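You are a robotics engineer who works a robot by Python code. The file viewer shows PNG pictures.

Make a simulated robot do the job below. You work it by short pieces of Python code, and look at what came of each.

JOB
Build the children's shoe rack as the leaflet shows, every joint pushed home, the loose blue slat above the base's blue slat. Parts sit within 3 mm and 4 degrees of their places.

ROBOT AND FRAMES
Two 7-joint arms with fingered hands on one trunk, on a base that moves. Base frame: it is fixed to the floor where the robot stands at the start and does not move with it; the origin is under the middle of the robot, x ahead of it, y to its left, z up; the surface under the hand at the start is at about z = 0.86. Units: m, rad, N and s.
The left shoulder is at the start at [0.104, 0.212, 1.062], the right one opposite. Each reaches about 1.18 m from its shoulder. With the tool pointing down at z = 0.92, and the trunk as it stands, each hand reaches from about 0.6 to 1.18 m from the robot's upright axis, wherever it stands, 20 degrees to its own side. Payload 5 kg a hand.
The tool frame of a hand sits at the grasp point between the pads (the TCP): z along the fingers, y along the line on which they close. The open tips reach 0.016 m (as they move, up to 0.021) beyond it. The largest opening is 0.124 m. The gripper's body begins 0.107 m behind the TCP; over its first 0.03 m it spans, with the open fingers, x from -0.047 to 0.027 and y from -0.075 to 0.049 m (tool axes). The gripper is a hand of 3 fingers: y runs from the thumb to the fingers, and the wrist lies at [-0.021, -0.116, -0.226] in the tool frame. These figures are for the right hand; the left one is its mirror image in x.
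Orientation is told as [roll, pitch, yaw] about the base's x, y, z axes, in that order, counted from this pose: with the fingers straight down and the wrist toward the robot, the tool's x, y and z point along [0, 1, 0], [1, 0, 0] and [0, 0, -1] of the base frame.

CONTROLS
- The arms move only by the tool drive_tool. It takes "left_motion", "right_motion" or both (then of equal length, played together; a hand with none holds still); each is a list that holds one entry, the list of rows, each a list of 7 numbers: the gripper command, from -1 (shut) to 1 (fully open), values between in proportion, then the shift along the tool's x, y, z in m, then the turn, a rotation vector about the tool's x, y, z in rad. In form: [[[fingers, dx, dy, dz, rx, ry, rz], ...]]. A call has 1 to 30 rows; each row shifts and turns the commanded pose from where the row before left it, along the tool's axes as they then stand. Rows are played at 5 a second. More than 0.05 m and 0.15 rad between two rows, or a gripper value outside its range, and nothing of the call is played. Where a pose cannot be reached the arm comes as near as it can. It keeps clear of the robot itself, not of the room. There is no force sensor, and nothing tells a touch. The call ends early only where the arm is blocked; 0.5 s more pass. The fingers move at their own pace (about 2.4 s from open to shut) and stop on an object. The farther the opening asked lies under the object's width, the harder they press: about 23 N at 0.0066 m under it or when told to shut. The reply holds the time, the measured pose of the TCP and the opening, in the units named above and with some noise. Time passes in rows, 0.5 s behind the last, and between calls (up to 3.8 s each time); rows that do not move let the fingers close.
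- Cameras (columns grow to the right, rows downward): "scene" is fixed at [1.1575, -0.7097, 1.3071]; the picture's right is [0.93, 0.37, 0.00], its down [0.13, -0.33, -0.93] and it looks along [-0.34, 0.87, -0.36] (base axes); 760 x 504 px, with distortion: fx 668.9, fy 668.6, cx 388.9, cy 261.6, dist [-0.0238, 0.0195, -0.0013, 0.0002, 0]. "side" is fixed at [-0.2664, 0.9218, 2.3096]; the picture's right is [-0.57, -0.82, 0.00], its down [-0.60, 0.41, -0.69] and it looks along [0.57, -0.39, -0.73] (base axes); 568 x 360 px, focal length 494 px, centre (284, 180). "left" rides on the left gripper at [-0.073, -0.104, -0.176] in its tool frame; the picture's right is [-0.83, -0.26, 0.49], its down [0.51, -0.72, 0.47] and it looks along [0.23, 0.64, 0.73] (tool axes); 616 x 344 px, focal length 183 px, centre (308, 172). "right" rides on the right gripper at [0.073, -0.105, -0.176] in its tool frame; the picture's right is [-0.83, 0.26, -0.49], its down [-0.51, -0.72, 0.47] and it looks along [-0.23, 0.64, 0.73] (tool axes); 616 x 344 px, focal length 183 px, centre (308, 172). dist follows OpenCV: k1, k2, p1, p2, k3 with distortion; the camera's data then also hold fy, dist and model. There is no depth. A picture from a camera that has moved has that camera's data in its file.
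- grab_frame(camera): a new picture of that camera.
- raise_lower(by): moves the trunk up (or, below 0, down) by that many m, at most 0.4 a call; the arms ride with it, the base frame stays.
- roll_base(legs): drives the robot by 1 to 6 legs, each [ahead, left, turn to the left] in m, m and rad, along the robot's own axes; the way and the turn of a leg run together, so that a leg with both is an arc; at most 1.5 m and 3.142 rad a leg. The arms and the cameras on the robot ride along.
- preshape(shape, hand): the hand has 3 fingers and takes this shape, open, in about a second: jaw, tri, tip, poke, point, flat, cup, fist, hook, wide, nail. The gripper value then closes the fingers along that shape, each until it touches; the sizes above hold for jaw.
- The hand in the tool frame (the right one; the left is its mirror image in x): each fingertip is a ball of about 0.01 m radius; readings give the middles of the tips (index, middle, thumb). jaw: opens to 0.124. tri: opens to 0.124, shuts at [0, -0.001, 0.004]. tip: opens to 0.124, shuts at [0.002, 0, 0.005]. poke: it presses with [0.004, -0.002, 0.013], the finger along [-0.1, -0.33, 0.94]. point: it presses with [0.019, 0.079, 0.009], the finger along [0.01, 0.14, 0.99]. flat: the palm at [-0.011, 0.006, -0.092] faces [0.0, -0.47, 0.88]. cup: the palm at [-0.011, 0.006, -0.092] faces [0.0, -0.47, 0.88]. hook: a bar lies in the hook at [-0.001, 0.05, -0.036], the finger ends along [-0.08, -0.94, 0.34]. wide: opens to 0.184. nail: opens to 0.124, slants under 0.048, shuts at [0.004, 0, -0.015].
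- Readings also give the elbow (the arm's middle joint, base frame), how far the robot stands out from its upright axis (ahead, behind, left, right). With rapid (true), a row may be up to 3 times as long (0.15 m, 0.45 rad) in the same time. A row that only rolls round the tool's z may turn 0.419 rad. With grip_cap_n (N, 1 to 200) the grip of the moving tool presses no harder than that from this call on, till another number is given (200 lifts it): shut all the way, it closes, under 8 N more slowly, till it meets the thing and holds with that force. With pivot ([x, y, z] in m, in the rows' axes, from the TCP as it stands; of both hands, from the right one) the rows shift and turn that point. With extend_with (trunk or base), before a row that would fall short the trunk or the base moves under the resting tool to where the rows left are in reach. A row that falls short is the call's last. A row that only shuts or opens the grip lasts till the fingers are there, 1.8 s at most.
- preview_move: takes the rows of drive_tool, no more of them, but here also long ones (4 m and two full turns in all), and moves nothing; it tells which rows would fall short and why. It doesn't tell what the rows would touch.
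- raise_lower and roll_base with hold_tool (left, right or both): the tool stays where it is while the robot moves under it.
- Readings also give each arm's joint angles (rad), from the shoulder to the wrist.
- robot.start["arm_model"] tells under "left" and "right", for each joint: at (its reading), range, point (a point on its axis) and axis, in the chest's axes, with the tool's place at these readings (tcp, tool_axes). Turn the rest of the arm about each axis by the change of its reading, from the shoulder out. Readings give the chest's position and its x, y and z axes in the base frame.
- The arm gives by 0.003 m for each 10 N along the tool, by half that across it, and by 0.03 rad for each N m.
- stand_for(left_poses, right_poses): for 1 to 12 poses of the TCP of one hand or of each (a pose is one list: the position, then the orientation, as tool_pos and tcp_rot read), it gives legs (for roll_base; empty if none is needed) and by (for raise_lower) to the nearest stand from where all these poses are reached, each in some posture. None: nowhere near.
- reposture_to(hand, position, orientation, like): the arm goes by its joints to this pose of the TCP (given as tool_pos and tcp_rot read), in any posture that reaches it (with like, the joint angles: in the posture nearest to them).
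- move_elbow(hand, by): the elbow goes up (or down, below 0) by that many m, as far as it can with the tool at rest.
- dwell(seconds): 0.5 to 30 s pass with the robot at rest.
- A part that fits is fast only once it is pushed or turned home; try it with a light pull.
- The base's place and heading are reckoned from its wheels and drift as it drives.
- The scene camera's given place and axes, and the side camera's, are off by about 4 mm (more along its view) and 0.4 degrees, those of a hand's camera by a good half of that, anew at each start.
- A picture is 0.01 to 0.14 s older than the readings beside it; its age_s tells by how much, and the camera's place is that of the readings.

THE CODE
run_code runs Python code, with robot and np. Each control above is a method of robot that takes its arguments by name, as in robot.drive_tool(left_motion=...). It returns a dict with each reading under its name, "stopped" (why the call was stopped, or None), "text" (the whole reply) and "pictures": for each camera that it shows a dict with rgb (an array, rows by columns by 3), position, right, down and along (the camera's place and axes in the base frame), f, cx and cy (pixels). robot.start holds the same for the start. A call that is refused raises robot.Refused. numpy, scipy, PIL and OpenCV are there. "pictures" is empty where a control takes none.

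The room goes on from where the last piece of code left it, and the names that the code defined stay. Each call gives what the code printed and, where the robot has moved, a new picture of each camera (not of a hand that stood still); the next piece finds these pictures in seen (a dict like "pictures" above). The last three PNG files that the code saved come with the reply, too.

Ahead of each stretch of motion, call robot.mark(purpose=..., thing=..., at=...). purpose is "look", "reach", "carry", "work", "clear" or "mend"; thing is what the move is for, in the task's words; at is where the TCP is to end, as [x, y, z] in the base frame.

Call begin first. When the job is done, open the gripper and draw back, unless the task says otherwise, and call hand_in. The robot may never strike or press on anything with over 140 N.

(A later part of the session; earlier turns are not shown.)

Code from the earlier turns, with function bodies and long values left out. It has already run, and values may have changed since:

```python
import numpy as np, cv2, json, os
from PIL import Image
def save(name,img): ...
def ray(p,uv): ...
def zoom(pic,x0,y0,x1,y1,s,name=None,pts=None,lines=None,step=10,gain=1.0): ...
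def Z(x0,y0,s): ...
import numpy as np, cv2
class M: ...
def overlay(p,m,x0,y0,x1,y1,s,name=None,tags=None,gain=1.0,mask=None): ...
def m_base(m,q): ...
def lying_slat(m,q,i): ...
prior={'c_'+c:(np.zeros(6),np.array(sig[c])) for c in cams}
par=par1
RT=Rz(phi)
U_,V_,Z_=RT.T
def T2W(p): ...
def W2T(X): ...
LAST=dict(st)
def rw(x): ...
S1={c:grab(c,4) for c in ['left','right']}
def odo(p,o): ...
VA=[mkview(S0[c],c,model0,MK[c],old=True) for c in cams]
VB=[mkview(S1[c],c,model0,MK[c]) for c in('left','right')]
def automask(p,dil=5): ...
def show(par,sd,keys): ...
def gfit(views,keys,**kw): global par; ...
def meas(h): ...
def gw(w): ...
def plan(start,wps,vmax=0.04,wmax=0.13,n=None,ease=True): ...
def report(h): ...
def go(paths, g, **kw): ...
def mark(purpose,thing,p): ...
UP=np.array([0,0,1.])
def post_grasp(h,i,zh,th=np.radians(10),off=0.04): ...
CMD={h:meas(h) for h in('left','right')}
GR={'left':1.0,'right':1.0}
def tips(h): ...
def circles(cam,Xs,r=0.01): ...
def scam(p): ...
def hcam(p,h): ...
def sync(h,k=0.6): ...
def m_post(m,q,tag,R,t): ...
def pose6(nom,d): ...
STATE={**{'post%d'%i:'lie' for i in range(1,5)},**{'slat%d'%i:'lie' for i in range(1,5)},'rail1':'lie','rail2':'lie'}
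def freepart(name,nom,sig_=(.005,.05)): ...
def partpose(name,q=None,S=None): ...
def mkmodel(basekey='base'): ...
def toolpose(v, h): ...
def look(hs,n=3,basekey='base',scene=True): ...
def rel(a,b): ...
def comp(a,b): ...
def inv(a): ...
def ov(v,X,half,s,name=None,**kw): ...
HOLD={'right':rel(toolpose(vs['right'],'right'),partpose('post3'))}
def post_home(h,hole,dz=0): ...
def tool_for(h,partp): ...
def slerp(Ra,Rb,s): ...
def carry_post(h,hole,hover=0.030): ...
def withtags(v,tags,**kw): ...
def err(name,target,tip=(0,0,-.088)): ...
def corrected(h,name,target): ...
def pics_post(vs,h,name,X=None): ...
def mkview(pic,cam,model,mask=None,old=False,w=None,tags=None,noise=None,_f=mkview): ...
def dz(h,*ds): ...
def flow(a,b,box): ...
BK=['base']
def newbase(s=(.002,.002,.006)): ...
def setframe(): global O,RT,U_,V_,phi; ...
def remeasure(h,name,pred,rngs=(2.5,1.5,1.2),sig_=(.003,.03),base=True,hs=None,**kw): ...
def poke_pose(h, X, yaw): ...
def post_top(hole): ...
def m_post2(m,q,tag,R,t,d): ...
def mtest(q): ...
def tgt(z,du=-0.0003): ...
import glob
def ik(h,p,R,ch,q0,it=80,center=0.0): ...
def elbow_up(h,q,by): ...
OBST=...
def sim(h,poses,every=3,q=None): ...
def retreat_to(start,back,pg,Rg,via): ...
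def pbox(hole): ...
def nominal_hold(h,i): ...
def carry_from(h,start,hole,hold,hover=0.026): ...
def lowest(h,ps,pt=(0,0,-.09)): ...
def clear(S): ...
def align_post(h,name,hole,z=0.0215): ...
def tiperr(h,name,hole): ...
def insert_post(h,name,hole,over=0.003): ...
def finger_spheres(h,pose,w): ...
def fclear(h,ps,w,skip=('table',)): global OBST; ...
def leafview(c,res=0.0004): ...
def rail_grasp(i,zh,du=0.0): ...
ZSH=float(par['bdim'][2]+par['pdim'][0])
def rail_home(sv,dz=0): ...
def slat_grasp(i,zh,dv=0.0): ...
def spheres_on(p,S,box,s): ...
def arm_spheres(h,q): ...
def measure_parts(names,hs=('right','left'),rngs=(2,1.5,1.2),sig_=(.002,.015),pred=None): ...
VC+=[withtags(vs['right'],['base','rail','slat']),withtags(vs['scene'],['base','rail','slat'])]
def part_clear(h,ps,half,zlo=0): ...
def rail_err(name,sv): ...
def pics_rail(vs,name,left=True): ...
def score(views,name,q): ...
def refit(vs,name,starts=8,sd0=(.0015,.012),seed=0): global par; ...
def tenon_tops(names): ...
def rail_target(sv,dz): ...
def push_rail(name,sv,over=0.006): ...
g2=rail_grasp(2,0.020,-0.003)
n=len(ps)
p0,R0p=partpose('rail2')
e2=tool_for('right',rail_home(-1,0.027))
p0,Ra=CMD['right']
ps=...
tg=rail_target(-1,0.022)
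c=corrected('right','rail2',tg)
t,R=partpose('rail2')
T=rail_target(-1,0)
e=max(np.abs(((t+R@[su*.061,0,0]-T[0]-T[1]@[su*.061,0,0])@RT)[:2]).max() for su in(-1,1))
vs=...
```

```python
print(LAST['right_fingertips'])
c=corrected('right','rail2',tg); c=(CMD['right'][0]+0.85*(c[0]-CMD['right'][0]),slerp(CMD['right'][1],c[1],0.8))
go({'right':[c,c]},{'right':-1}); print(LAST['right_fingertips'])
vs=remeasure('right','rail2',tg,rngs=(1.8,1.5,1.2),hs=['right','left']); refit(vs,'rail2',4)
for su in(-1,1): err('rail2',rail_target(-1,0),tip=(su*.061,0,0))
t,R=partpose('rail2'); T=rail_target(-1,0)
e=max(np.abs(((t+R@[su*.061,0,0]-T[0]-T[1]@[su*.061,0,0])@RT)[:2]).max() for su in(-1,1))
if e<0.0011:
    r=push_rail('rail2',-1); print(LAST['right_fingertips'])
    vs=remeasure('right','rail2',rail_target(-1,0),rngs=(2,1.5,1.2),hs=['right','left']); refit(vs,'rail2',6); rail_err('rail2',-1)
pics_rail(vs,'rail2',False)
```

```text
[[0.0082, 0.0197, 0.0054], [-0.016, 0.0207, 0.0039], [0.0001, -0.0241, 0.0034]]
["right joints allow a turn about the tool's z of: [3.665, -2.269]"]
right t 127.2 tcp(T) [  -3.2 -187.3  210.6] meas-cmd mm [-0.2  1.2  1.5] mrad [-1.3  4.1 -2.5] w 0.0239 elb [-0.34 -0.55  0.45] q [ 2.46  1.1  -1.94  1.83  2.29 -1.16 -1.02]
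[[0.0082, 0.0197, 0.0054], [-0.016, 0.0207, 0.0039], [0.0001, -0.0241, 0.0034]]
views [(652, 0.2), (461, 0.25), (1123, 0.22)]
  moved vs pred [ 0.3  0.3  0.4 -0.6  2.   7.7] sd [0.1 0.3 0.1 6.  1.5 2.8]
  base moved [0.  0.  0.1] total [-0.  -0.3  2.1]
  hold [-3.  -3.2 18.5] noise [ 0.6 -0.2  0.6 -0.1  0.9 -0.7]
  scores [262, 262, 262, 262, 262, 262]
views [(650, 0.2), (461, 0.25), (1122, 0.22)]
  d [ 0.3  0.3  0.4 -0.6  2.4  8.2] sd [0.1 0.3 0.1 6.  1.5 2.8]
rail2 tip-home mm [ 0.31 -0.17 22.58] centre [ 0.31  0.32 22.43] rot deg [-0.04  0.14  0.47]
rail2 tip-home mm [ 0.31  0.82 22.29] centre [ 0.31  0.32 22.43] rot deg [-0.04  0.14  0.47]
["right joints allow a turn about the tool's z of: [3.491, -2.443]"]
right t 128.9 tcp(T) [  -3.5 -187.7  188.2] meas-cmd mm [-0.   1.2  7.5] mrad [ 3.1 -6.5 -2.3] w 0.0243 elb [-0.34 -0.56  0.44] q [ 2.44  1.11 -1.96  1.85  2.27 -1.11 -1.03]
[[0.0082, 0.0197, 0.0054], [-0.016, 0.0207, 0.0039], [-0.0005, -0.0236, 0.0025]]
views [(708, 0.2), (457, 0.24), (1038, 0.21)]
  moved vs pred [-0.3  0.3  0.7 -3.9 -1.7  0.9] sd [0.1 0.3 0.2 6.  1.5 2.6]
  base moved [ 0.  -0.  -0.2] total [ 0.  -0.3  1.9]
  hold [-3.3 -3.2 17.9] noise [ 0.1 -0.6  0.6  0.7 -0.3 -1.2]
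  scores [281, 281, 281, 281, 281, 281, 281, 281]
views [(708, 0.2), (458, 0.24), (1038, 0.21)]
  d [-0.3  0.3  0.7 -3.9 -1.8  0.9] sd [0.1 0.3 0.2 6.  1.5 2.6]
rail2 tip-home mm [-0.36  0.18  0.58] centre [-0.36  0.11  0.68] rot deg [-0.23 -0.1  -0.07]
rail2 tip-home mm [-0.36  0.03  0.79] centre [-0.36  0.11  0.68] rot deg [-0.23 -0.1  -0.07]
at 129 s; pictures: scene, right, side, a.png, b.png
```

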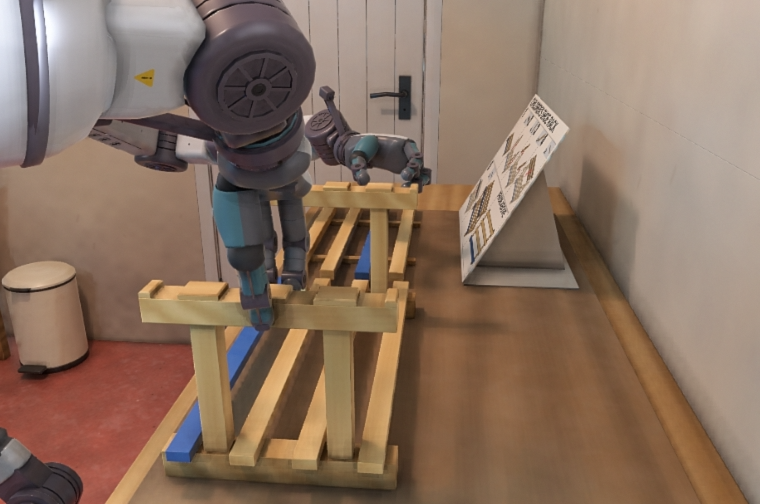

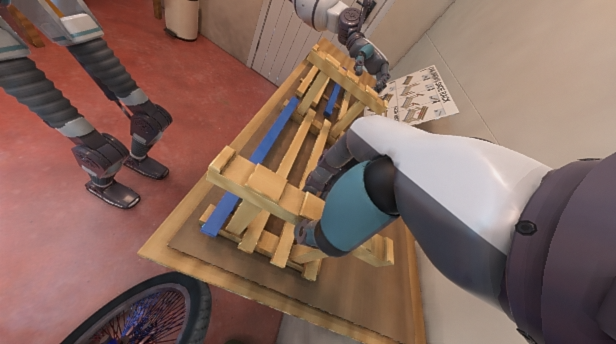

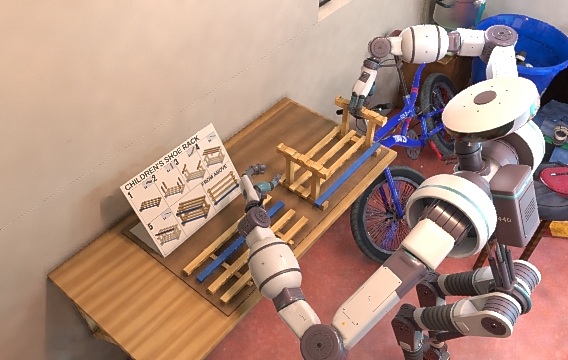

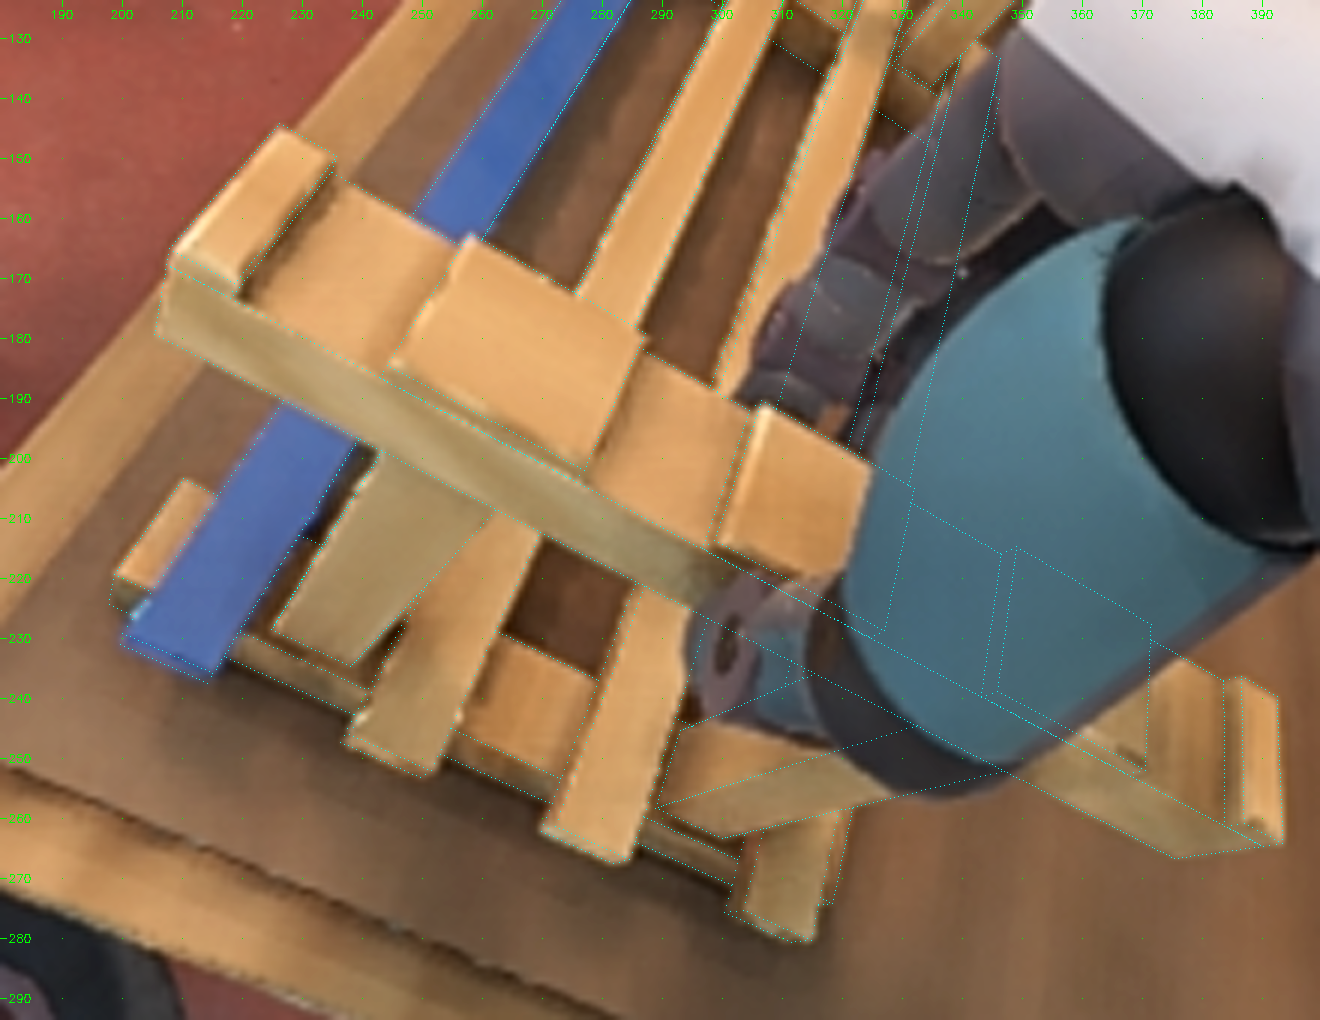

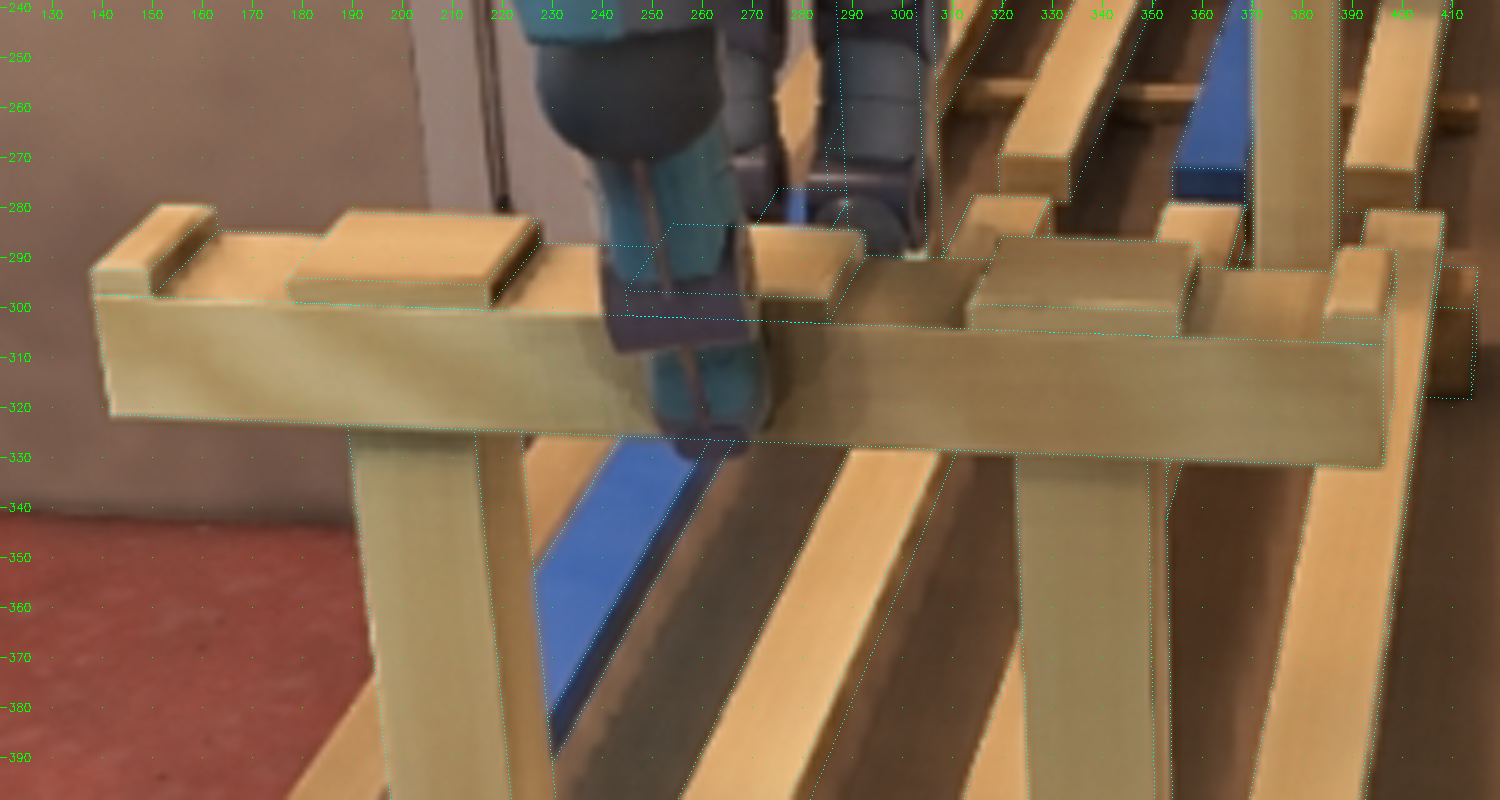

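```python
fl=sorted(glob.glob('pics/*_left.png'))
cands=[]
for f in fl:
    try: j=json.load(open(f.replace('.png','.json')))
    except: continue
    pos=j.get('position') or j.get('camera',{}).get('position')
    if pos is not None: cands.append((f,W2T(pos).round(2).tolist()))
last=None
for f,p_ in cands:
    if p_!=last: print(f,p_)
    last=p_
print(j)
```

```text
pics/000_left.png [-0.13, 0.36, 0.42]
pics/048_left.png [-0.06, 0.32, 0.42]
pics/137_left.png [-0.2, -0.09, 0.38]
pics/151_left.png [-0.2, -0.09, 0.34]
pics/160_left.png [-0.2, -0.09, 0.37]
pics/166_left.png [-0.2, -0.09, 0.39]
pics/206_left.png [-0.2, -0.08, 0.33]
pics/215_left.png [-0.2, -0.09, 0.37]
pics/222_left.png [0.06, 0.34, 0.36]
pics/277_left.png [0.12, 0.24, 0.23]
pics/285_left.png [0.12, 0.24, 0.18]
pics/297_left.png [-0.16, 0.36, 0.27]
pics/308_left.png [-0.17, 0.36, 0.26]
pics/318_left.png [-0.17, 0.36, 0.24]
pics/327_left.png [0.12, 0.31, 0.18]
pics/338_left.png [-0.04, 0.36, 0.27]
pics/349_left.png [-0.05, 0.35, 0.27]
pics/359_left.png [-0.05, 0.35, 0.24]
pics/372_left.png [-0.05, 0.47, 0.29]
pics/394_left.png [-0.05, 0.47, 0.28]
{'position': [0.6253, 0.3772, 1.1536], 'right': [-0.0492, -0.6944, 0.7179], 'down': [-0.5699, -0.5708, -0.5912], 'along': [0.8202, -0.4382, -0.3677], 'f': 183.4, 'cx': 308.0, 'cy': 172.0, 'age_s': 0.113}
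at 129 s; pictures: none, as the robot has not moved
```

```python
def loadpic(f):
    j=json.load(open(f.replace('.png','.json'))); j={k:(np.array(v) if isinstance(v,list) else v) for k,v in j.items()}; j['rgb']=np.array(Image.open(f).convert('RGB')); return j
p=loadpic('pics/327_left.png'); zoom(p,480,170,616,344,6,'a.png',gain=1.5)
p=loadpic('pics/297_left.png'); zoom(p,0,60,200,200,6,'b.png',gain=1.5)
zoom(S1['right'],0,90,130,215,9,'c.png',gain=1.5);
```

```text
at 129 s; pictures: a.png, b.png, c.png
```

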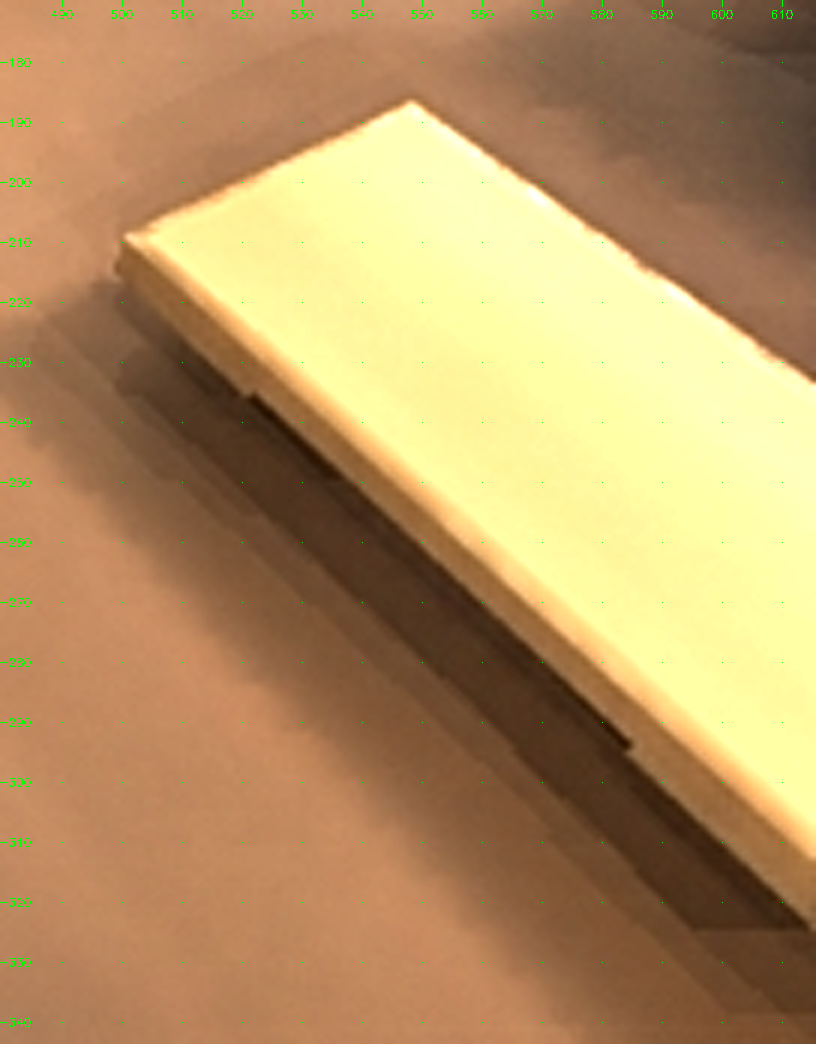

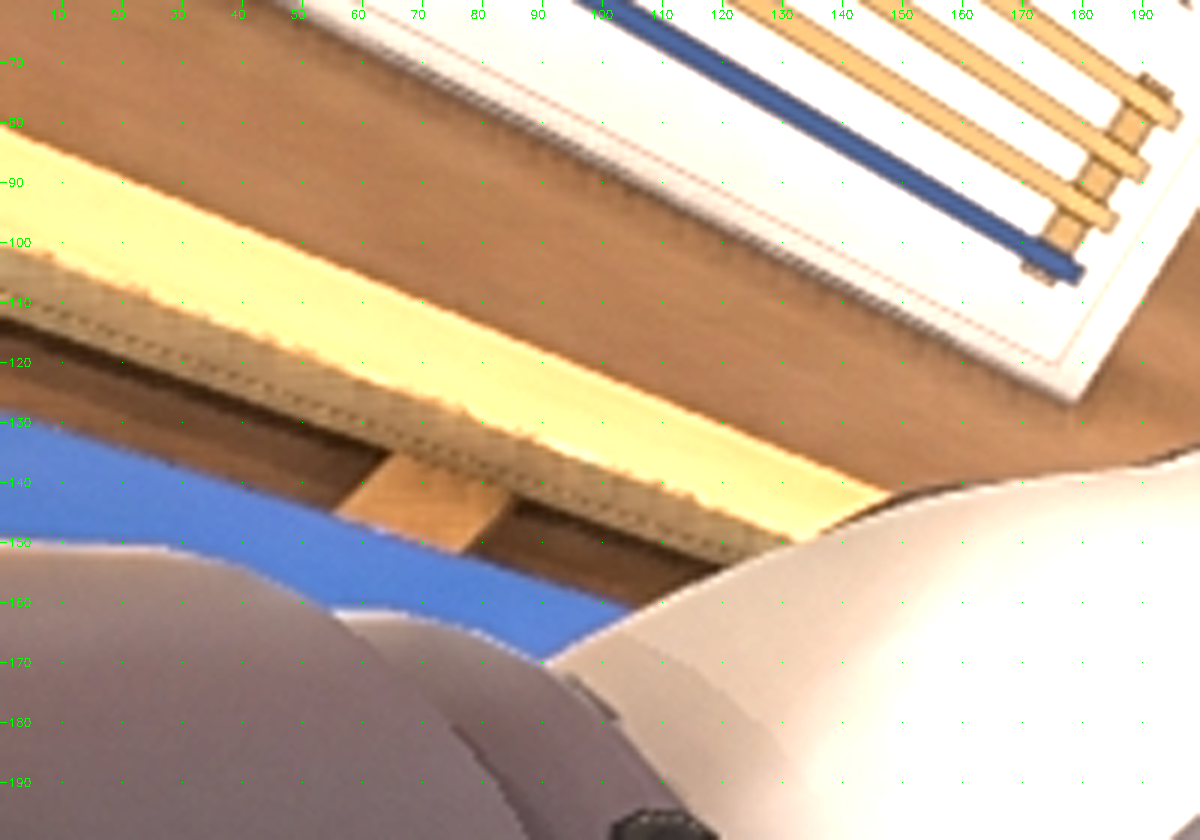

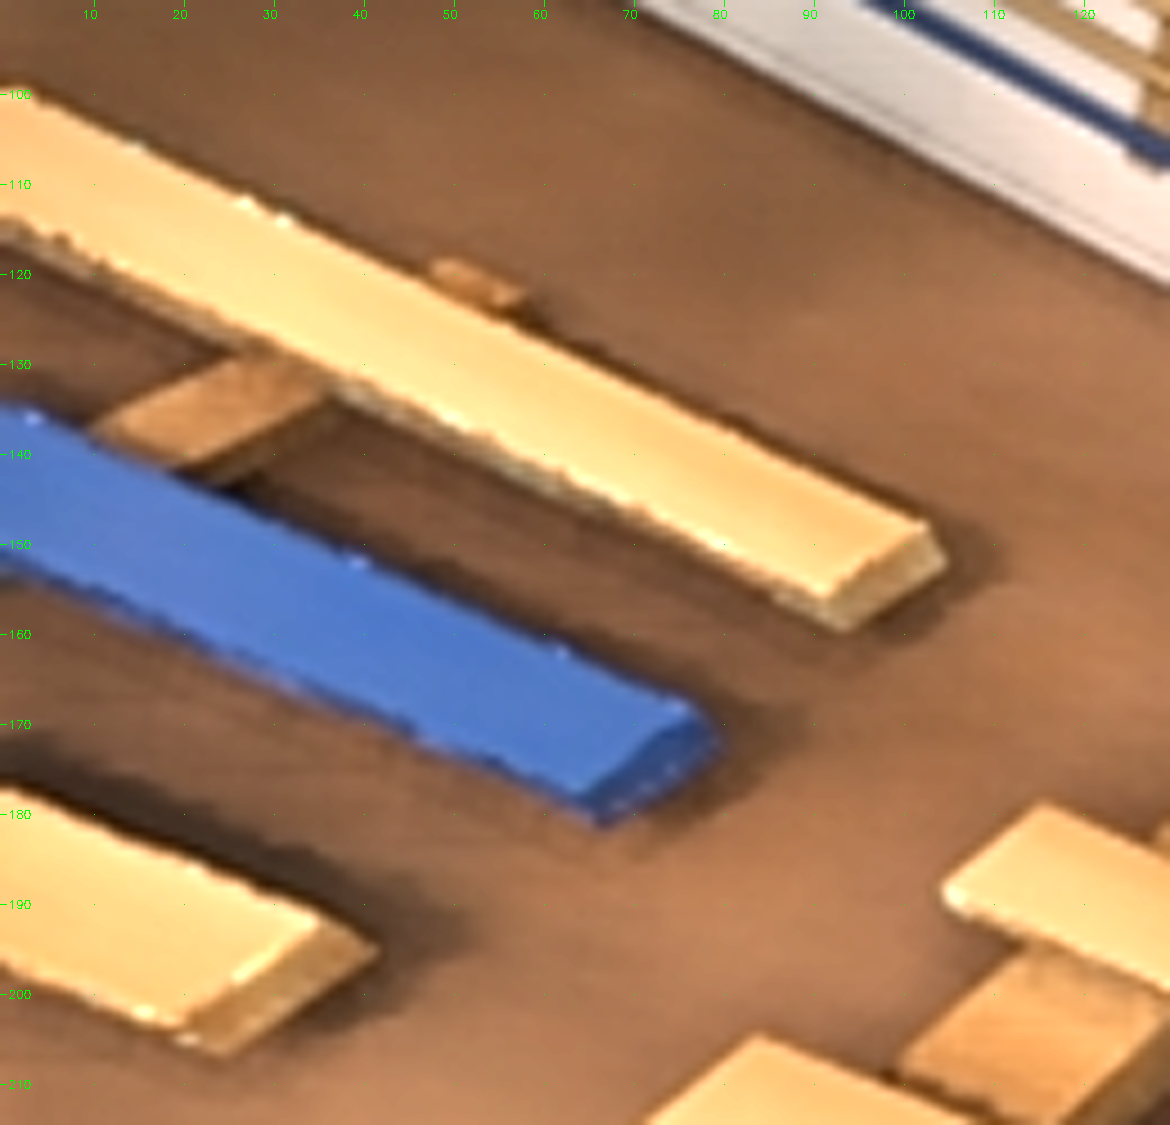

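```python
p=loadpic('pics/327_left.png'); fm=mkmodel(BK[-1])
Ssave=dict(STATE)
def mtmp(q):
    m=M(); m_base(m,{**q,'base':q[BK[-1]]})
    for i in range(1,5): lying_slat(m,q,i)
    return m.done()
v=mkview(p,'left',mtmp,automask(p)); gfit([v],[],rngs=(3,2,1.5,1.2)); c=v['cam'](par)
t,R=partpose('slat4'); za=Z(480,170,6)
def onplane(c,uv,p0,n):
    d=ray(c,uv); o=np.array(c['position']); return o+d*(((p0-o)@n)/(d@n))[:,None]
X=onplane(c,[za(124,236),za(116,268),za(244,400),za(253,391),za(634,745),za(628,751),za(812,927),za(815,858)],t+R[:,0]*0.012,R[:,0])
print(((X-t)@R*1000).round(1))
overlay(c,mtmp(par),480,170,616,344,6,'a.png',gain=1.5);
```

```text
views [(329, 0.19)]
[[  12.  -219.7    8.6]
 [  12.  -219.5   -4.7]
 [  12.  -205.2   -9. ]
 [  12.  -205.3   -3.1]
 [  12.  -175.2   -2.8]
 [  12.  -174.6   -5.9]
 [  12.  -163.    -6.9]
 [  12.  -169.2   10.1]]
at 129 s; pictures: a.png
```

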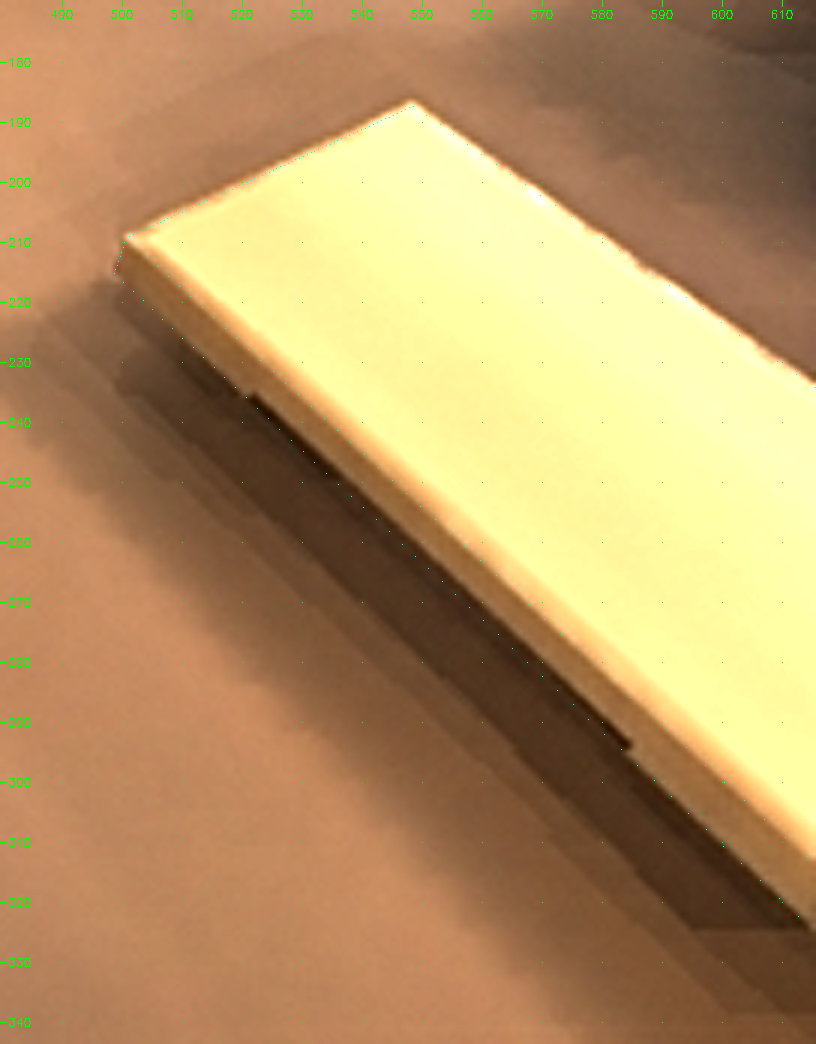

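```python
def m_slat(m,q,tag,R,t):
    L,w,h=q['sdim']; nw,nd=q['notch']; D=0.19
    m.box(tag,R,t,[-w/2,-L/2,-h/2+nd],[w/2,L/2,h/2],edges=False)
    ys=[-L/2,-D-nw/2,-D+nw/2,D-nw/2,D+nw/2,L/2]
    for a,b in zip(ys[::2],ys[1::2]): m.box(tag,R,t,[-w/2,a,-h/2],[w/2,b,-h/2+nd+1e-4],edges=False)
    prof=[(ys[0],h/2),(ys[0],-h/2),(ys[1],-h/2),(ys[1],-h/2+nd),(ys[2],-h/2+nd),(ys[2],-h/2),(ys[3],-h/2),(ys[3],-h/2+nd),(ys[4],-h/2+nd),(ys[4],-h/2),(ys[5],-h/2),(ys[5],h/2)]
    for sx in(-1,1): m.poly(tag,R,t,[[sx*w/2,y,z] for y,z in prof])
    for y,z in[prof[i] for i in(0,1,10,11)]: m.poly(tag,R,t,[[-w/2,y,z],[w/2,y,z]],closed=False)
par['notch']=np.array([.031,.0045]); prior['notch']=(par['notch'].copy(),np.array([.001,.001]))
sd=gfit([v]+[{**w_,'tags':['slat']} for w_ in VA+VB+VC if w_['name']!='side'],['notch'],rngs=(1.5,1.2),verbose=False); show(par,sd,['notch'])
OBST['railR']=([-.115,-.205,.17],[.115,-.175,.199])
p0,Ra=CMD['right']; PK=(T2W([-.13,-.31,.27]),Ra)
psR=plan((p0+UP*.005,Ra),[(p0+UP*0.05,Ra),PK],vmax=0.03); sim('right',psR,0); fclear('right',psR,.052)
sync('left',0.5); pS_,RS_=CMD['left']; gs=slat_grasp(4,0.0235)
psL=plan(CMD['left'],[(T2W([.06,.43,.16]),slerp(RS_,gs[1],0.55)),(gs[0]+UP*0.075,gs[1]),(gs[0]+UP*0.035,gs[1])]); q=sim('left',psL+[gs],3); fclear('left',psL,.048,('table','slats'))
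ZN=ZSH+0.0005+float(par['rdim'][2])
def slat_home(k,dz=0): return T2W([k*float(par['rdim'][5]),0,ZN-par['notch'][1]+par['sdim'][2]/2+dz]),RT.copy()
def carry_slat(start,k,hold,hover=0.012):
    p0,Ra=start; e=comp(slat_home(k,hover),inv(hold)); a=W2T(p0); b=W2T(e[0])
    return plan(start,[(T2W([a[0],a[1]-.002,.10]),Ra),(T2W([a[0]+(b[0]-a[0])*.1,a[1]-.055,.235]),slerp(Ra,e[1],.3)),(T2W([a[0]+(b[0]-a[0])*.5,.25,.255]),e[1]),(T2W([b[0],.04,b[2]+.025]),e[1]),(e[0]+UP*.004,e[1])],vmax=0.04)+[e,e]
HOLD['left']=rel(gs,partpose('slat4'))
for by in(0,0.1):
    q1=elbow_up('left',q,by) if by else q
    ps=carry_slat(gs,1.5,HOLD['left']); sim('left',ps,4,q1)
part_clear('left',ps,(.012,.22),-.008)
```

```text
notch [0.031  0.0042] +- [0.001  0.0004]
right 10 rows; worst clearance 0.060 hand/railR row 0 max err 0.0000
finger clearance [0.01, 0.015, 0.032, 0.04, 0.047, 0.051, 0.058, 0.069, 0.079, 0.084] finger/railR
2 tcp [0.06  0.357 0.176] e0.000 q [ 0.83  1.24 -0.37  1.93  1.94 -0.6   0.56] m0.59 dq0.07 elb [-0.47  0.73  0.22] clr 0.144 fore/slats
5 tcp [0.06  0.414 0.165] e0.000 q [ 0.99  1.33 -0.46  1.93  1.67 -0.79  0.64] m0.59 dq0.10 elb [-0.47  0.75  0.27] clr 0.170 hand/slats
8 tcp [0.065 0.464 0.148] e0.000 q [ 1.13  1.32 -0.54  1.94  1.37 -1.03  0.64] m0.58 dq0.10 elb [-0.45  0.74  0.27] clr 0.174 hand/slats
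11 tcp [0.079 0.509 0.104] e0.000 q [ 1.2   1.26 -0.64  1.94  1.04 -1.2   0.59] m0.58 dq0.12 elb [-0.42  0.73  0.26] clr 0.139 hand/slats
14 tcp [0.08  0.51  0.023] e0.000 q [ 1.1   1.24 -0.68  1.91  0.94 -1.08  0.62] m0.61 dq0.05 elb [-0.43  0.73  0.24] clr 0.058 hand/slats
left 15 rows; worst clearance 0.058 hand/slats row 14 max err 0.0000
finger clearance [0.098, 0.114, 0.133, 0.137, 0.138, 0.137, 0.136, 0.134, 0.129, 0.122, 0.113, 0.098, 0.082, 0.075] finger/leaflet
3 tcp [0.08  0.5   0.149] e0.000 q [ 1.28  1.24 -0.62  1.95  1.07 -1.3   0.59] m0.56 dq0.08 elb [-0.41  0.73  0.26] clr 0.173 hand/leaflet
7 tcp [0.082 0.397 0.246] e0.000 q [ 1.53  1.04 -0.66  2.01  1.04 -1.61  0.71] m0.39 dq0.06 elb [-0.32  0.68  0.26] clr 0.207 elbow/table
11 tcp [0.086 0.239 0.255] e0.000 q [ 1.7   0.78 -0.86  2.03  0.94 -1.76  0.95] m0.25 dq0.06 elb [-0.21  0.6   0.26] clr 0.124 hand/railL
15 tcp [0.091 0.081 0.245] e0.000 q [ 1.85  0.53 -1.1   1.94  0.89 -1.79  1.18] m0.22 dq0.06 elb [-0.14  0.49  0.3 ] clr 0.128 fore/railL
19 tcp [ 0.092 -0.     0.214] e0.000 q [ 1.93  0.41 -1.27  1.87  0.89 -1.72  1.31] m0.29 dq0.03 elb [-0.11  0.44  0.32] clr 0.108 fore/railL
20 tcp [ 0.092 -0.     0.214] e0.000 q [ 1.95  0.41 -1.29  1.87  0.9  -1.71  1.32] m0.30 dq0.02 elb [-0.11  0.44  0.33] clr 0.112 fore/railL
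left 21 rows; worst clearance 0.074 hand/slats row 0 max err 0.0001
3 tcp [0.08  0.5   0.149] e0.000 q [ 1.99  1.35 -1.48  1.95  1.17 -1.09  0.7 ] m0.56 dq0.07 elb [-0.42  0.74  0.36] clr 0.173 hand/leaflet
7 tcp [0.082 0.397 0.246] e0.000 q [ 2.12  1.2  -1.41  2.01  1.21 -1.32  0.85] m0.51 dq0.08 elb [-0.35  0.72  0.38] clr 0.212 hand/railL
11 tcp [0.086 0.239 0.255] e0.000 q [ 2.15  0.92 -1.43  2.03  1.14 -1.46  1.13] m0.48 dq0.07 elb [-0.24  0.64  0.4 ] clr 0.124 hand/railL
15 tcp [0.091 0.081 0.245] e0.000 q [ 2.15  0.6  -1.46  1.94  1.08 -1.55  1.33] m0.46 dq0.08 elb [-0.15  0.52  0.41] clr 0.132 hand/railL
19 tcp [ 0.092 -0.     0.214] e0.000 q [ 2.14  0.44 -1.51  1.87  1.03 -1.55  1.43] m0.45 dq0.01 elb [-0.11  0.45  0.4 ] clr 0.147 fore/railL
20 tcp [ 0.092 -0.     0.214] e0.000 q [ 2.14  0.44 -1.51  1.87  1.03 -1.55  1.43] m0.46 dq0.00 elb [-0.11  0.45  0.4 ] clr 0.147 fore/railL
left 21 rows; worst clearance 0.074 hand/slats row 0 max err 0.0000
part clearance [0.07, 0.071, 0.085, 0.078, 0.063, 0.046, 0.03, 0.035, 0.039, 0.041, 0.043, 0.043, 0.043, 0.041, 0.038, 0.033, 0.028, 0.015, 0.006, 0.002, 0.002]
at 129 s; pictures: none, as the robot has not moved
```

```python
import inspect
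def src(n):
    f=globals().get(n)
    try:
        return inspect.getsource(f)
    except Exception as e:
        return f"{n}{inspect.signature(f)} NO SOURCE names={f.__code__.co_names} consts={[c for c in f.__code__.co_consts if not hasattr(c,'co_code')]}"
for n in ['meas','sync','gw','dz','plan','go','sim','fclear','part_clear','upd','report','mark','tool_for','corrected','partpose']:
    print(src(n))
```

```text
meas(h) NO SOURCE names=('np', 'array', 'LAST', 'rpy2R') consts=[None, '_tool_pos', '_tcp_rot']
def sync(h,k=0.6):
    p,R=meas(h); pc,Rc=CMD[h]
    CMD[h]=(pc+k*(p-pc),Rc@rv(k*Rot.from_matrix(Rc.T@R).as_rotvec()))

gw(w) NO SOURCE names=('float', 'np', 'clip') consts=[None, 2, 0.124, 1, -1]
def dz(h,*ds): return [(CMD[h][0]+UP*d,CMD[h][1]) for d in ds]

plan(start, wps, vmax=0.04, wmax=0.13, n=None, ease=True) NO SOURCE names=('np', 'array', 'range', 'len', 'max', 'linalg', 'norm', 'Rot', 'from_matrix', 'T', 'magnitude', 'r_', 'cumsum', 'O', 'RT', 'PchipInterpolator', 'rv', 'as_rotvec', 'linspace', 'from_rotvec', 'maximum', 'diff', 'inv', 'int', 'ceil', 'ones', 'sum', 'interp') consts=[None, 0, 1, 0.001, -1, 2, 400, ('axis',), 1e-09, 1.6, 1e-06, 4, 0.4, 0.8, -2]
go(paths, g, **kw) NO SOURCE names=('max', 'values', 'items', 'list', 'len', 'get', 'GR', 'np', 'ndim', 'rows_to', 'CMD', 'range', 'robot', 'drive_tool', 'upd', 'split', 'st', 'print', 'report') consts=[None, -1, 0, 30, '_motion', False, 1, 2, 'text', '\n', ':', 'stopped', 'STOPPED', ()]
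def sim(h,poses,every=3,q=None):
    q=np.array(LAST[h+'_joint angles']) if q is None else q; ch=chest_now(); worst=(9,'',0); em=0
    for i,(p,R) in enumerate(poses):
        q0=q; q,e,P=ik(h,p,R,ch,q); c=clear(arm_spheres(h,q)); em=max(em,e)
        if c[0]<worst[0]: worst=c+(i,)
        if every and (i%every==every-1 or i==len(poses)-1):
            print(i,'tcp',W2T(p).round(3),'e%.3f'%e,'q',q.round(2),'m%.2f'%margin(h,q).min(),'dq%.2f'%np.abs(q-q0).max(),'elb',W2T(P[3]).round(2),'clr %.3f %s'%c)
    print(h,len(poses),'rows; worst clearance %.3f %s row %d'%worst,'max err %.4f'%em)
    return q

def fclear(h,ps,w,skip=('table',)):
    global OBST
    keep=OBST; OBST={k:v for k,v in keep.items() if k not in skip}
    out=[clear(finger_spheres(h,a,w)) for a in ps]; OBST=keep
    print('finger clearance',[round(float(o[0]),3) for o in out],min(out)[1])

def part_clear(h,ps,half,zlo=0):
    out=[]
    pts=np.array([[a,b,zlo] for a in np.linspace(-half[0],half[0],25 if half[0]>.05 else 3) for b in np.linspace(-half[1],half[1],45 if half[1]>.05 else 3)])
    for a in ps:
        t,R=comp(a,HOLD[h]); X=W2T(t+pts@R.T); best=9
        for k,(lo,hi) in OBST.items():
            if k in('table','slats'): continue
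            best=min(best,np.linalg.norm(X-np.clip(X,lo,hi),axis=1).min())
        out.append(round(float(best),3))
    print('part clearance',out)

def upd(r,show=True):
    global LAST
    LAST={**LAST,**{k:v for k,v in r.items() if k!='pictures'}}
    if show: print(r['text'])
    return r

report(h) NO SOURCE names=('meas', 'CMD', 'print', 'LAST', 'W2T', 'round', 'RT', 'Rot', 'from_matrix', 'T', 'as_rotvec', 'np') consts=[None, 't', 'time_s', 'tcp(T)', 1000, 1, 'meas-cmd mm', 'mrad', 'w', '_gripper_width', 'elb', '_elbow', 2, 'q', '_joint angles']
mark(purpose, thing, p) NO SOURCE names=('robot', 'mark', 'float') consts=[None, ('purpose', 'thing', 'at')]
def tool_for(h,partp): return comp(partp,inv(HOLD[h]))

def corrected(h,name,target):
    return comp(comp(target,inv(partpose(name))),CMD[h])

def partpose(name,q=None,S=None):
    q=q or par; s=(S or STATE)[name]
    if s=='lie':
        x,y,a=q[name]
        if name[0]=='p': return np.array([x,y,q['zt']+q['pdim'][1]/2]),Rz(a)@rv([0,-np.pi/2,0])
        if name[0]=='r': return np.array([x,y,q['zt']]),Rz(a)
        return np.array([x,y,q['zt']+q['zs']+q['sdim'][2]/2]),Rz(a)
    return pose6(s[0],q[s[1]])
at 129 s; pictures: none, as the robot has not moved
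```

```python
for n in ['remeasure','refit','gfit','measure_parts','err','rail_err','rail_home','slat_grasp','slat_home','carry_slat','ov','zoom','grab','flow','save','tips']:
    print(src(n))
np.set_printoptions(precision=4,suppress=True,linewidth=160)
print(STATE)
print({k:v for k,v in par.items() if not (k[0] in 'nfb' and k[1:].isdigit())})
print(BK)
```

```text
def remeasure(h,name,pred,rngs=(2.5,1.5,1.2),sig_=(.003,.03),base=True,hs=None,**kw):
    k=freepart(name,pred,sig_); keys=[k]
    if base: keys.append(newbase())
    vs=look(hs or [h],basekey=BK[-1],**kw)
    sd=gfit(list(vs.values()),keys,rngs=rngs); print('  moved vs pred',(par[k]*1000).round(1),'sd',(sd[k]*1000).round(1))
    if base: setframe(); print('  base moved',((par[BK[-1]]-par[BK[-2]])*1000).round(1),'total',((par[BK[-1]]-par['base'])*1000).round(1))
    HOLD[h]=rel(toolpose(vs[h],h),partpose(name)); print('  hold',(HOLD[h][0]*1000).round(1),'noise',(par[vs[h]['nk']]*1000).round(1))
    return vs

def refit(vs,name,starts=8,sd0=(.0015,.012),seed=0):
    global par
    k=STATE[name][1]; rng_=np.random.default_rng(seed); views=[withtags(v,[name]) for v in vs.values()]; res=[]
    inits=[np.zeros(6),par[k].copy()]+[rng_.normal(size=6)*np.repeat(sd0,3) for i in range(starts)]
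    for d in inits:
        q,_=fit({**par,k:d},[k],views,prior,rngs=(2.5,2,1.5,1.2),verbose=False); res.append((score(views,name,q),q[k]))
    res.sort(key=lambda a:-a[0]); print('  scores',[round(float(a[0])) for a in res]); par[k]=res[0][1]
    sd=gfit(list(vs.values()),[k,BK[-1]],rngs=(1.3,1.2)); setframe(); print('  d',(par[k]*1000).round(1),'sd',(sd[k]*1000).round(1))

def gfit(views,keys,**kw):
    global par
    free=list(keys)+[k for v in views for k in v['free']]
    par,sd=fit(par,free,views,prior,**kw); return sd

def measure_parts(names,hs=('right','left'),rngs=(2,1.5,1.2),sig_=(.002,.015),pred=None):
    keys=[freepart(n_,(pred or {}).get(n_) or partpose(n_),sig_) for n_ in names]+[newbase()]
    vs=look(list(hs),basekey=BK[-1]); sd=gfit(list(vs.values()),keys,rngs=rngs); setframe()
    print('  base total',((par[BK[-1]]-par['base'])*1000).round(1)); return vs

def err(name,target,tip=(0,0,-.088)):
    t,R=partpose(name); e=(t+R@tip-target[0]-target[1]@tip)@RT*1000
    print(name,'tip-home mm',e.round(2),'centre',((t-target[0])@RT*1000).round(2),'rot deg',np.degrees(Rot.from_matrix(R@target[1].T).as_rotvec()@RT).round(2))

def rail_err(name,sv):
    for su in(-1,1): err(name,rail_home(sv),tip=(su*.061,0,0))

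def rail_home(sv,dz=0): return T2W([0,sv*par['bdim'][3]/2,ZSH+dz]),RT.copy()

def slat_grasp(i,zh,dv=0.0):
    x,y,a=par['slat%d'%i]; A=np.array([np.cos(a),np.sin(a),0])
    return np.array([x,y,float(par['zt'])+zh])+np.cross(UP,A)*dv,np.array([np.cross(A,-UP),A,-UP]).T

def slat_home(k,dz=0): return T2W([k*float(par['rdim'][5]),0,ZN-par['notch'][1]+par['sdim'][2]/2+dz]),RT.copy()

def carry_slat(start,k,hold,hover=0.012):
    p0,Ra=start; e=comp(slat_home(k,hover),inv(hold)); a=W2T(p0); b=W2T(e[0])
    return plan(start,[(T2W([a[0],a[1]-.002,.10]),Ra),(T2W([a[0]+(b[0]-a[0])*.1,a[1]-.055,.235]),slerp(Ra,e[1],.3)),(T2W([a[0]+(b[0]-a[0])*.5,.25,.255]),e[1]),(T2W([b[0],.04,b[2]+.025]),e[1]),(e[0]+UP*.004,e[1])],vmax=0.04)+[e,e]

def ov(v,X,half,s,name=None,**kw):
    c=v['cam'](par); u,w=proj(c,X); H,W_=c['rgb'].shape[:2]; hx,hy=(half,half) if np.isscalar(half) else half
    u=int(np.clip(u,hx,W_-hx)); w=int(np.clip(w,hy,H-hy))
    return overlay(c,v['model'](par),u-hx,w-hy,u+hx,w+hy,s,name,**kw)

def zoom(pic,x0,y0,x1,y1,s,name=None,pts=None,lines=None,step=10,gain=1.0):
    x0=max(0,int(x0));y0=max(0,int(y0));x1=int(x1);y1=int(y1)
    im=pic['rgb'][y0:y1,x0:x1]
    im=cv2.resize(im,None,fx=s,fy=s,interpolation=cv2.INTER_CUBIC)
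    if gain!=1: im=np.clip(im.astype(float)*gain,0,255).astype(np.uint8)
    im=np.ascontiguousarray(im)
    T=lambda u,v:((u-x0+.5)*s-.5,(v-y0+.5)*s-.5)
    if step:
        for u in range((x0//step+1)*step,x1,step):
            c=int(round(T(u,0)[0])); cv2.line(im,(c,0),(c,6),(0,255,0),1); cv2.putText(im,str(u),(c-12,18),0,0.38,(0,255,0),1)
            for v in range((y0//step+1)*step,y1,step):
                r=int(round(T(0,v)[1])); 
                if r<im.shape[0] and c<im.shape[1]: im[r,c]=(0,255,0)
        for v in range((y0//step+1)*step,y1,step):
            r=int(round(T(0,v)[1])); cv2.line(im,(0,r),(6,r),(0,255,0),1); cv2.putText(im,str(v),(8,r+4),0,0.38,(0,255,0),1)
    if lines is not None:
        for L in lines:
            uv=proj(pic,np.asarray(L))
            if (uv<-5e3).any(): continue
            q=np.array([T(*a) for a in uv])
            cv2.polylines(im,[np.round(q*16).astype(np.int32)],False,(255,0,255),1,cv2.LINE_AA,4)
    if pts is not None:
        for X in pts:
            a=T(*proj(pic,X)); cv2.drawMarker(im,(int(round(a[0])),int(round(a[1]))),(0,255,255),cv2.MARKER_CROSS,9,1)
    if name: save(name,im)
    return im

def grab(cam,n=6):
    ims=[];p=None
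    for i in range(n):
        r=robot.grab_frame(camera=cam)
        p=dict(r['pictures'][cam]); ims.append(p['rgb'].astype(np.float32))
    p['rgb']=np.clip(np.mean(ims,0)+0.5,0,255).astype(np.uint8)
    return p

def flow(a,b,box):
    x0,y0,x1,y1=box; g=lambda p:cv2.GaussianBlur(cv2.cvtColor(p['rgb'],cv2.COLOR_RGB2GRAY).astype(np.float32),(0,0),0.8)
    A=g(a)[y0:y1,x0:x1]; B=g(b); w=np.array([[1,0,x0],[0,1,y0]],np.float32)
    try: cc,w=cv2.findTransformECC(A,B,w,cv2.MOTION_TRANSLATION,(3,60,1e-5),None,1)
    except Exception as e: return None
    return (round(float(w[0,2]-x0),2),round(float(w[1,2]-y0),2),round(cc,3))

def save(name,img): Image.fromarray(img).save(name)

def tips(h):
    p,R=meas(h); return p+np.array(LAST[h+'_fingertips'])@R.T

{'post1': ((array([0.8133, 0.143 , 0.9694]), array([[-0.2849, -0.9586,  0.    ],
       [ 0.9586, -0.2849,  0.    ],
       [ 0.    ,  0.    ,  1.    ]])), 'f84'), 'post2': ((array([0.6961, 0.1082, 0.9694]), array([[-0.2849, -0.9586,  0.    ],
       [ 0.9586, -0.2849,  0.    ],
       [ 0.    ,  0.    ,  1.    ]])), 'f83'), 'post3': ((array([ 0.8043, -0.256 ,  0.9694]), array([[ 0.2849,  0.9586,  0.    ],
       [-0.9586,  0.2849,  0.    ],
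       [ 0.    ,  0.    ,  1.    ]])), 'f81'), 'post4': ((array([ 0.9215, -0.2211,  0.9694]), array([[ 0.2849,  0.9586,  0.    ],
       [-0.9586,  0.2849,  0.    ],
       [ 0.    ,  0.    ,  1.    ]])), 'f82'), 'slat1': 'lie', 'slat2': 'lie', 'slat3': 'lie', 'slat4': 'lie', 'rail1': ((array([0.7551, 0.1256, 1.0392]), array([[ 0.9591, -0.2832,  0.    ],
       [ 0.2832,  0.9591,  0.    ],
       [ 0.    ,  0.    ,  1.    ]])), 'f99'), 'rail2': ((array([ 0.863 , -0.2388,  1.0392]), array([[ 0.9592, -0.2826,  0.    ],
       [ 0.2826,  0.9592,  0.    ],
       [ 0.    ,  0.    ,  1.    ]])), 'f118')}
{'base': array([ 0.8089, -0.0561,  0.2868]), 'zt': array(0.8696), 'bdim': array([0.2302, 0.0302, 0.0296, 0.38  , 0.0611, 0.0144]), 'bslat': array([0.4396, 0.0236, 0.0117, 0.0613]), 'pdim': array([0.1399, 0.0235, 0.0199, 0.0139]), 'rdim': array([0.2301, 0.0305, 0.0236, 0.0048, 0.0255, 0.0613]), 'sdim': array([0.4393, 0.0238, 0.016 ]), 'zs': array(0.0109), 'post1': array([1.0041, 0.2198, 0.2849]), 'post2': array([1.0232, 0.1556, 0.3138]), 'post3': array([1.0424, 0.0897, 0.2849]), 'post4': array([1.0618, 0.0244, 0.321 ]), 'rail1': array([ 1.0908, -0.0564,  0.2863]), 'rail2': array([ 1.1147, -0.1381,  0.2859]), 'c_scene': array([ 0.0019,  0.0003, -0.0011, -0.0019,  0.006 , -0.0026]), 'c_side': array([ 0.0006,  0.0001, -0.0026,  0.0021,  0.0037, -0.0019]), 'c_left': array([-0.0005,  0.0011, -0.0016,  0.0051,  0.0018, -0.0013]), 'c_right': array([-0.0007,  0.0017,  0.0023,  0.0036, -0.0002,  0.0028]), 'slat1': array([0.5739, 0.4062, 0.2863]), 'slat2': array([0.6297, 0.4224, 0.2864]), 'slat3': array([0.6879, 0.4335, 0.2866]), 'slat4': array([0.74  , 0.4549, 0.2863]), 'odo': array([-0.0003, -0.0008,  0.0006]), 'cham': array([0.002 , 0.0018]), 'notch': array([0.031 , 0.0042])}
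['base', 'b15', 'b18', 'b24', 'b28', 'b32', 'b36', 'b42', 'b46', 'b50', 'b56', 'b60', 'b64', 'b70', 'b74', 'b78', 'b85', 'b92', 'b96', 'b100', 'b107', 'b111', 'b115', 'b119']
at 129 s; pictures: none, as the robot has not moved
```

```python
print([W2T(p[0]).round(3).tolist() for p in psR]); print([W2T(p[0]).round(3).tolist() for p in psL]); print(GR)
mark('clear','top rail',PK[0])
go({'right':dz('right',0)},{'right':gw(.052)})
print(LAST['right_gripper_width'])
```

```text
[[-0.003, -0.189, 0.197], [-0.003, -0.189, 0.219], [-0.009, -0.194, 0.244], [-0.027, -0.211, 0.256], [-0.046, -0.23, 0.262], [-0.066, -0.249, 0.266], [-0.086, -0.268, 0.268], [-0.106, -0.287, 0.269], [-0.122, -0.302, 0.27], [-0.13, -0.31, 0.27]]
[[0.06, 0.32, 0.179], [0.06, 0.337, 0.178], [0.06, 0.357, 0.176], [0.06, 0.376, 0.173], [0.06, 0.395, 0.169], [0.06, 0.414, 0.165], [0.06, 0.431, 0.16], [0.062, 0.448, 0.154], [0.065, 0.464, 0.148], [0.069, 0.48, 0.14], [0.074, 0.495, 0.128], [0.079, 0.509, 0.104], [0.08, 0.51, 0.074], [0.08, 0.51, 0.058]]
{'left': -0.22580645161290325, 'right': -1}
["right joints allow a turn about the tool's z of: [3.491, -2.443]"]
right t 130.5 tcp(T) [  -3.7 -188.1  181.3] meas-cmd mm [-0.3  0.7  0.6] mrad [ 4.1 -0.4 -1.3] w 0.0506 elb [-0.34 -0.55  0.44] q [ 2.44  1.11 -1.96  1.85  2.27 -1.11 -1.04]
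0.0506
at 131 s; pictures: scene, right, side
```

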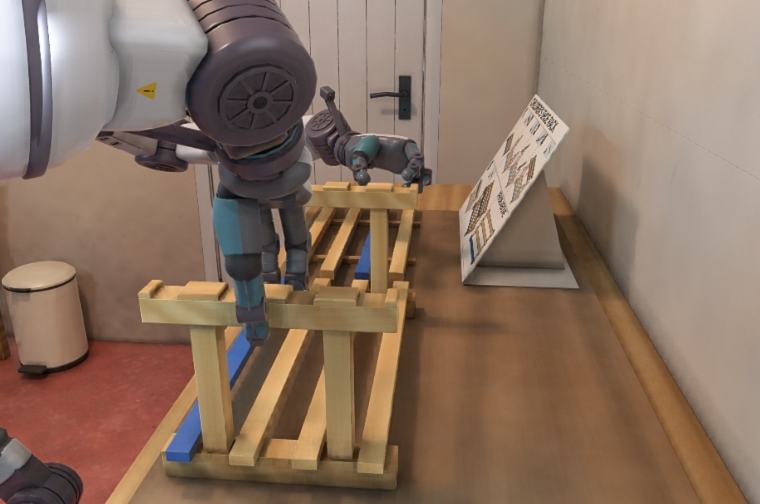

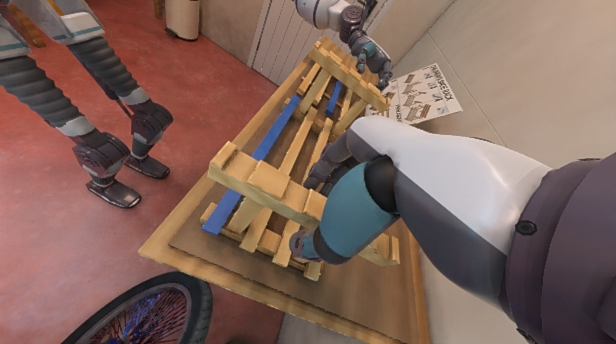

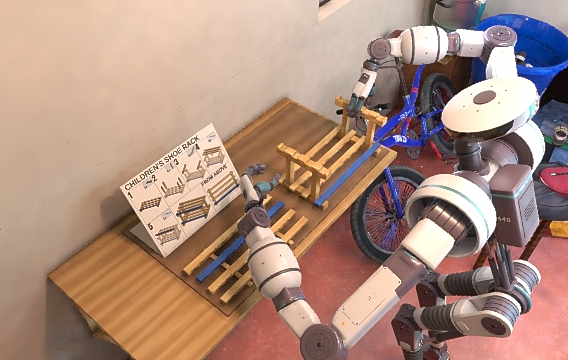

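```python
gs=slat_grasp(4,0.0235)
mark('reach','plain slat',gs[0])
pl=psL+[psL[-1]]
go({'right':psR,'left':pl},{'right':gw(.052),'left':list(np.linspace(GR['left'],gw(.038),6))+[gw(.038)]*(len(pl)-6)})
print(W2T(tips('left')).round(4))
```

```text
["left joints allow a turn about the tool's z of: [3.491, -2.269]", "right joints allow a turn about the tool's z of: [3.665, -2.269]"]
right t 133.9 tcp(T) [-130.9 -309.   271.6] meas-cmd mm [-0.9  1.   1.6] mrad [ 4.1 -0.4 -1.3] w 0.0506 elb [-0.5  -0.61  0.4 ] q [ 2.61  1.47 -1.87  2.    2.28 -1.44 -1.02]
left t 133.9 tcp(T) [ 78.7 509.5  57.6] meas-cmd mm [-0.8 -0.3 -0.9] mrad [-4.  -2.   2.7] w 0.0379 elb [-0.43  0.73  0.24] q [ 1.1   1.24 -0.63  1.92  0.98 -1.13  0.61]
[[0.1078 0.5023 0.0524]
 [0.1067 0.5245 0.0529]
 [0.05   0.5096 0.0533]]
at 134 s; pictures: scene, right, left, side
```

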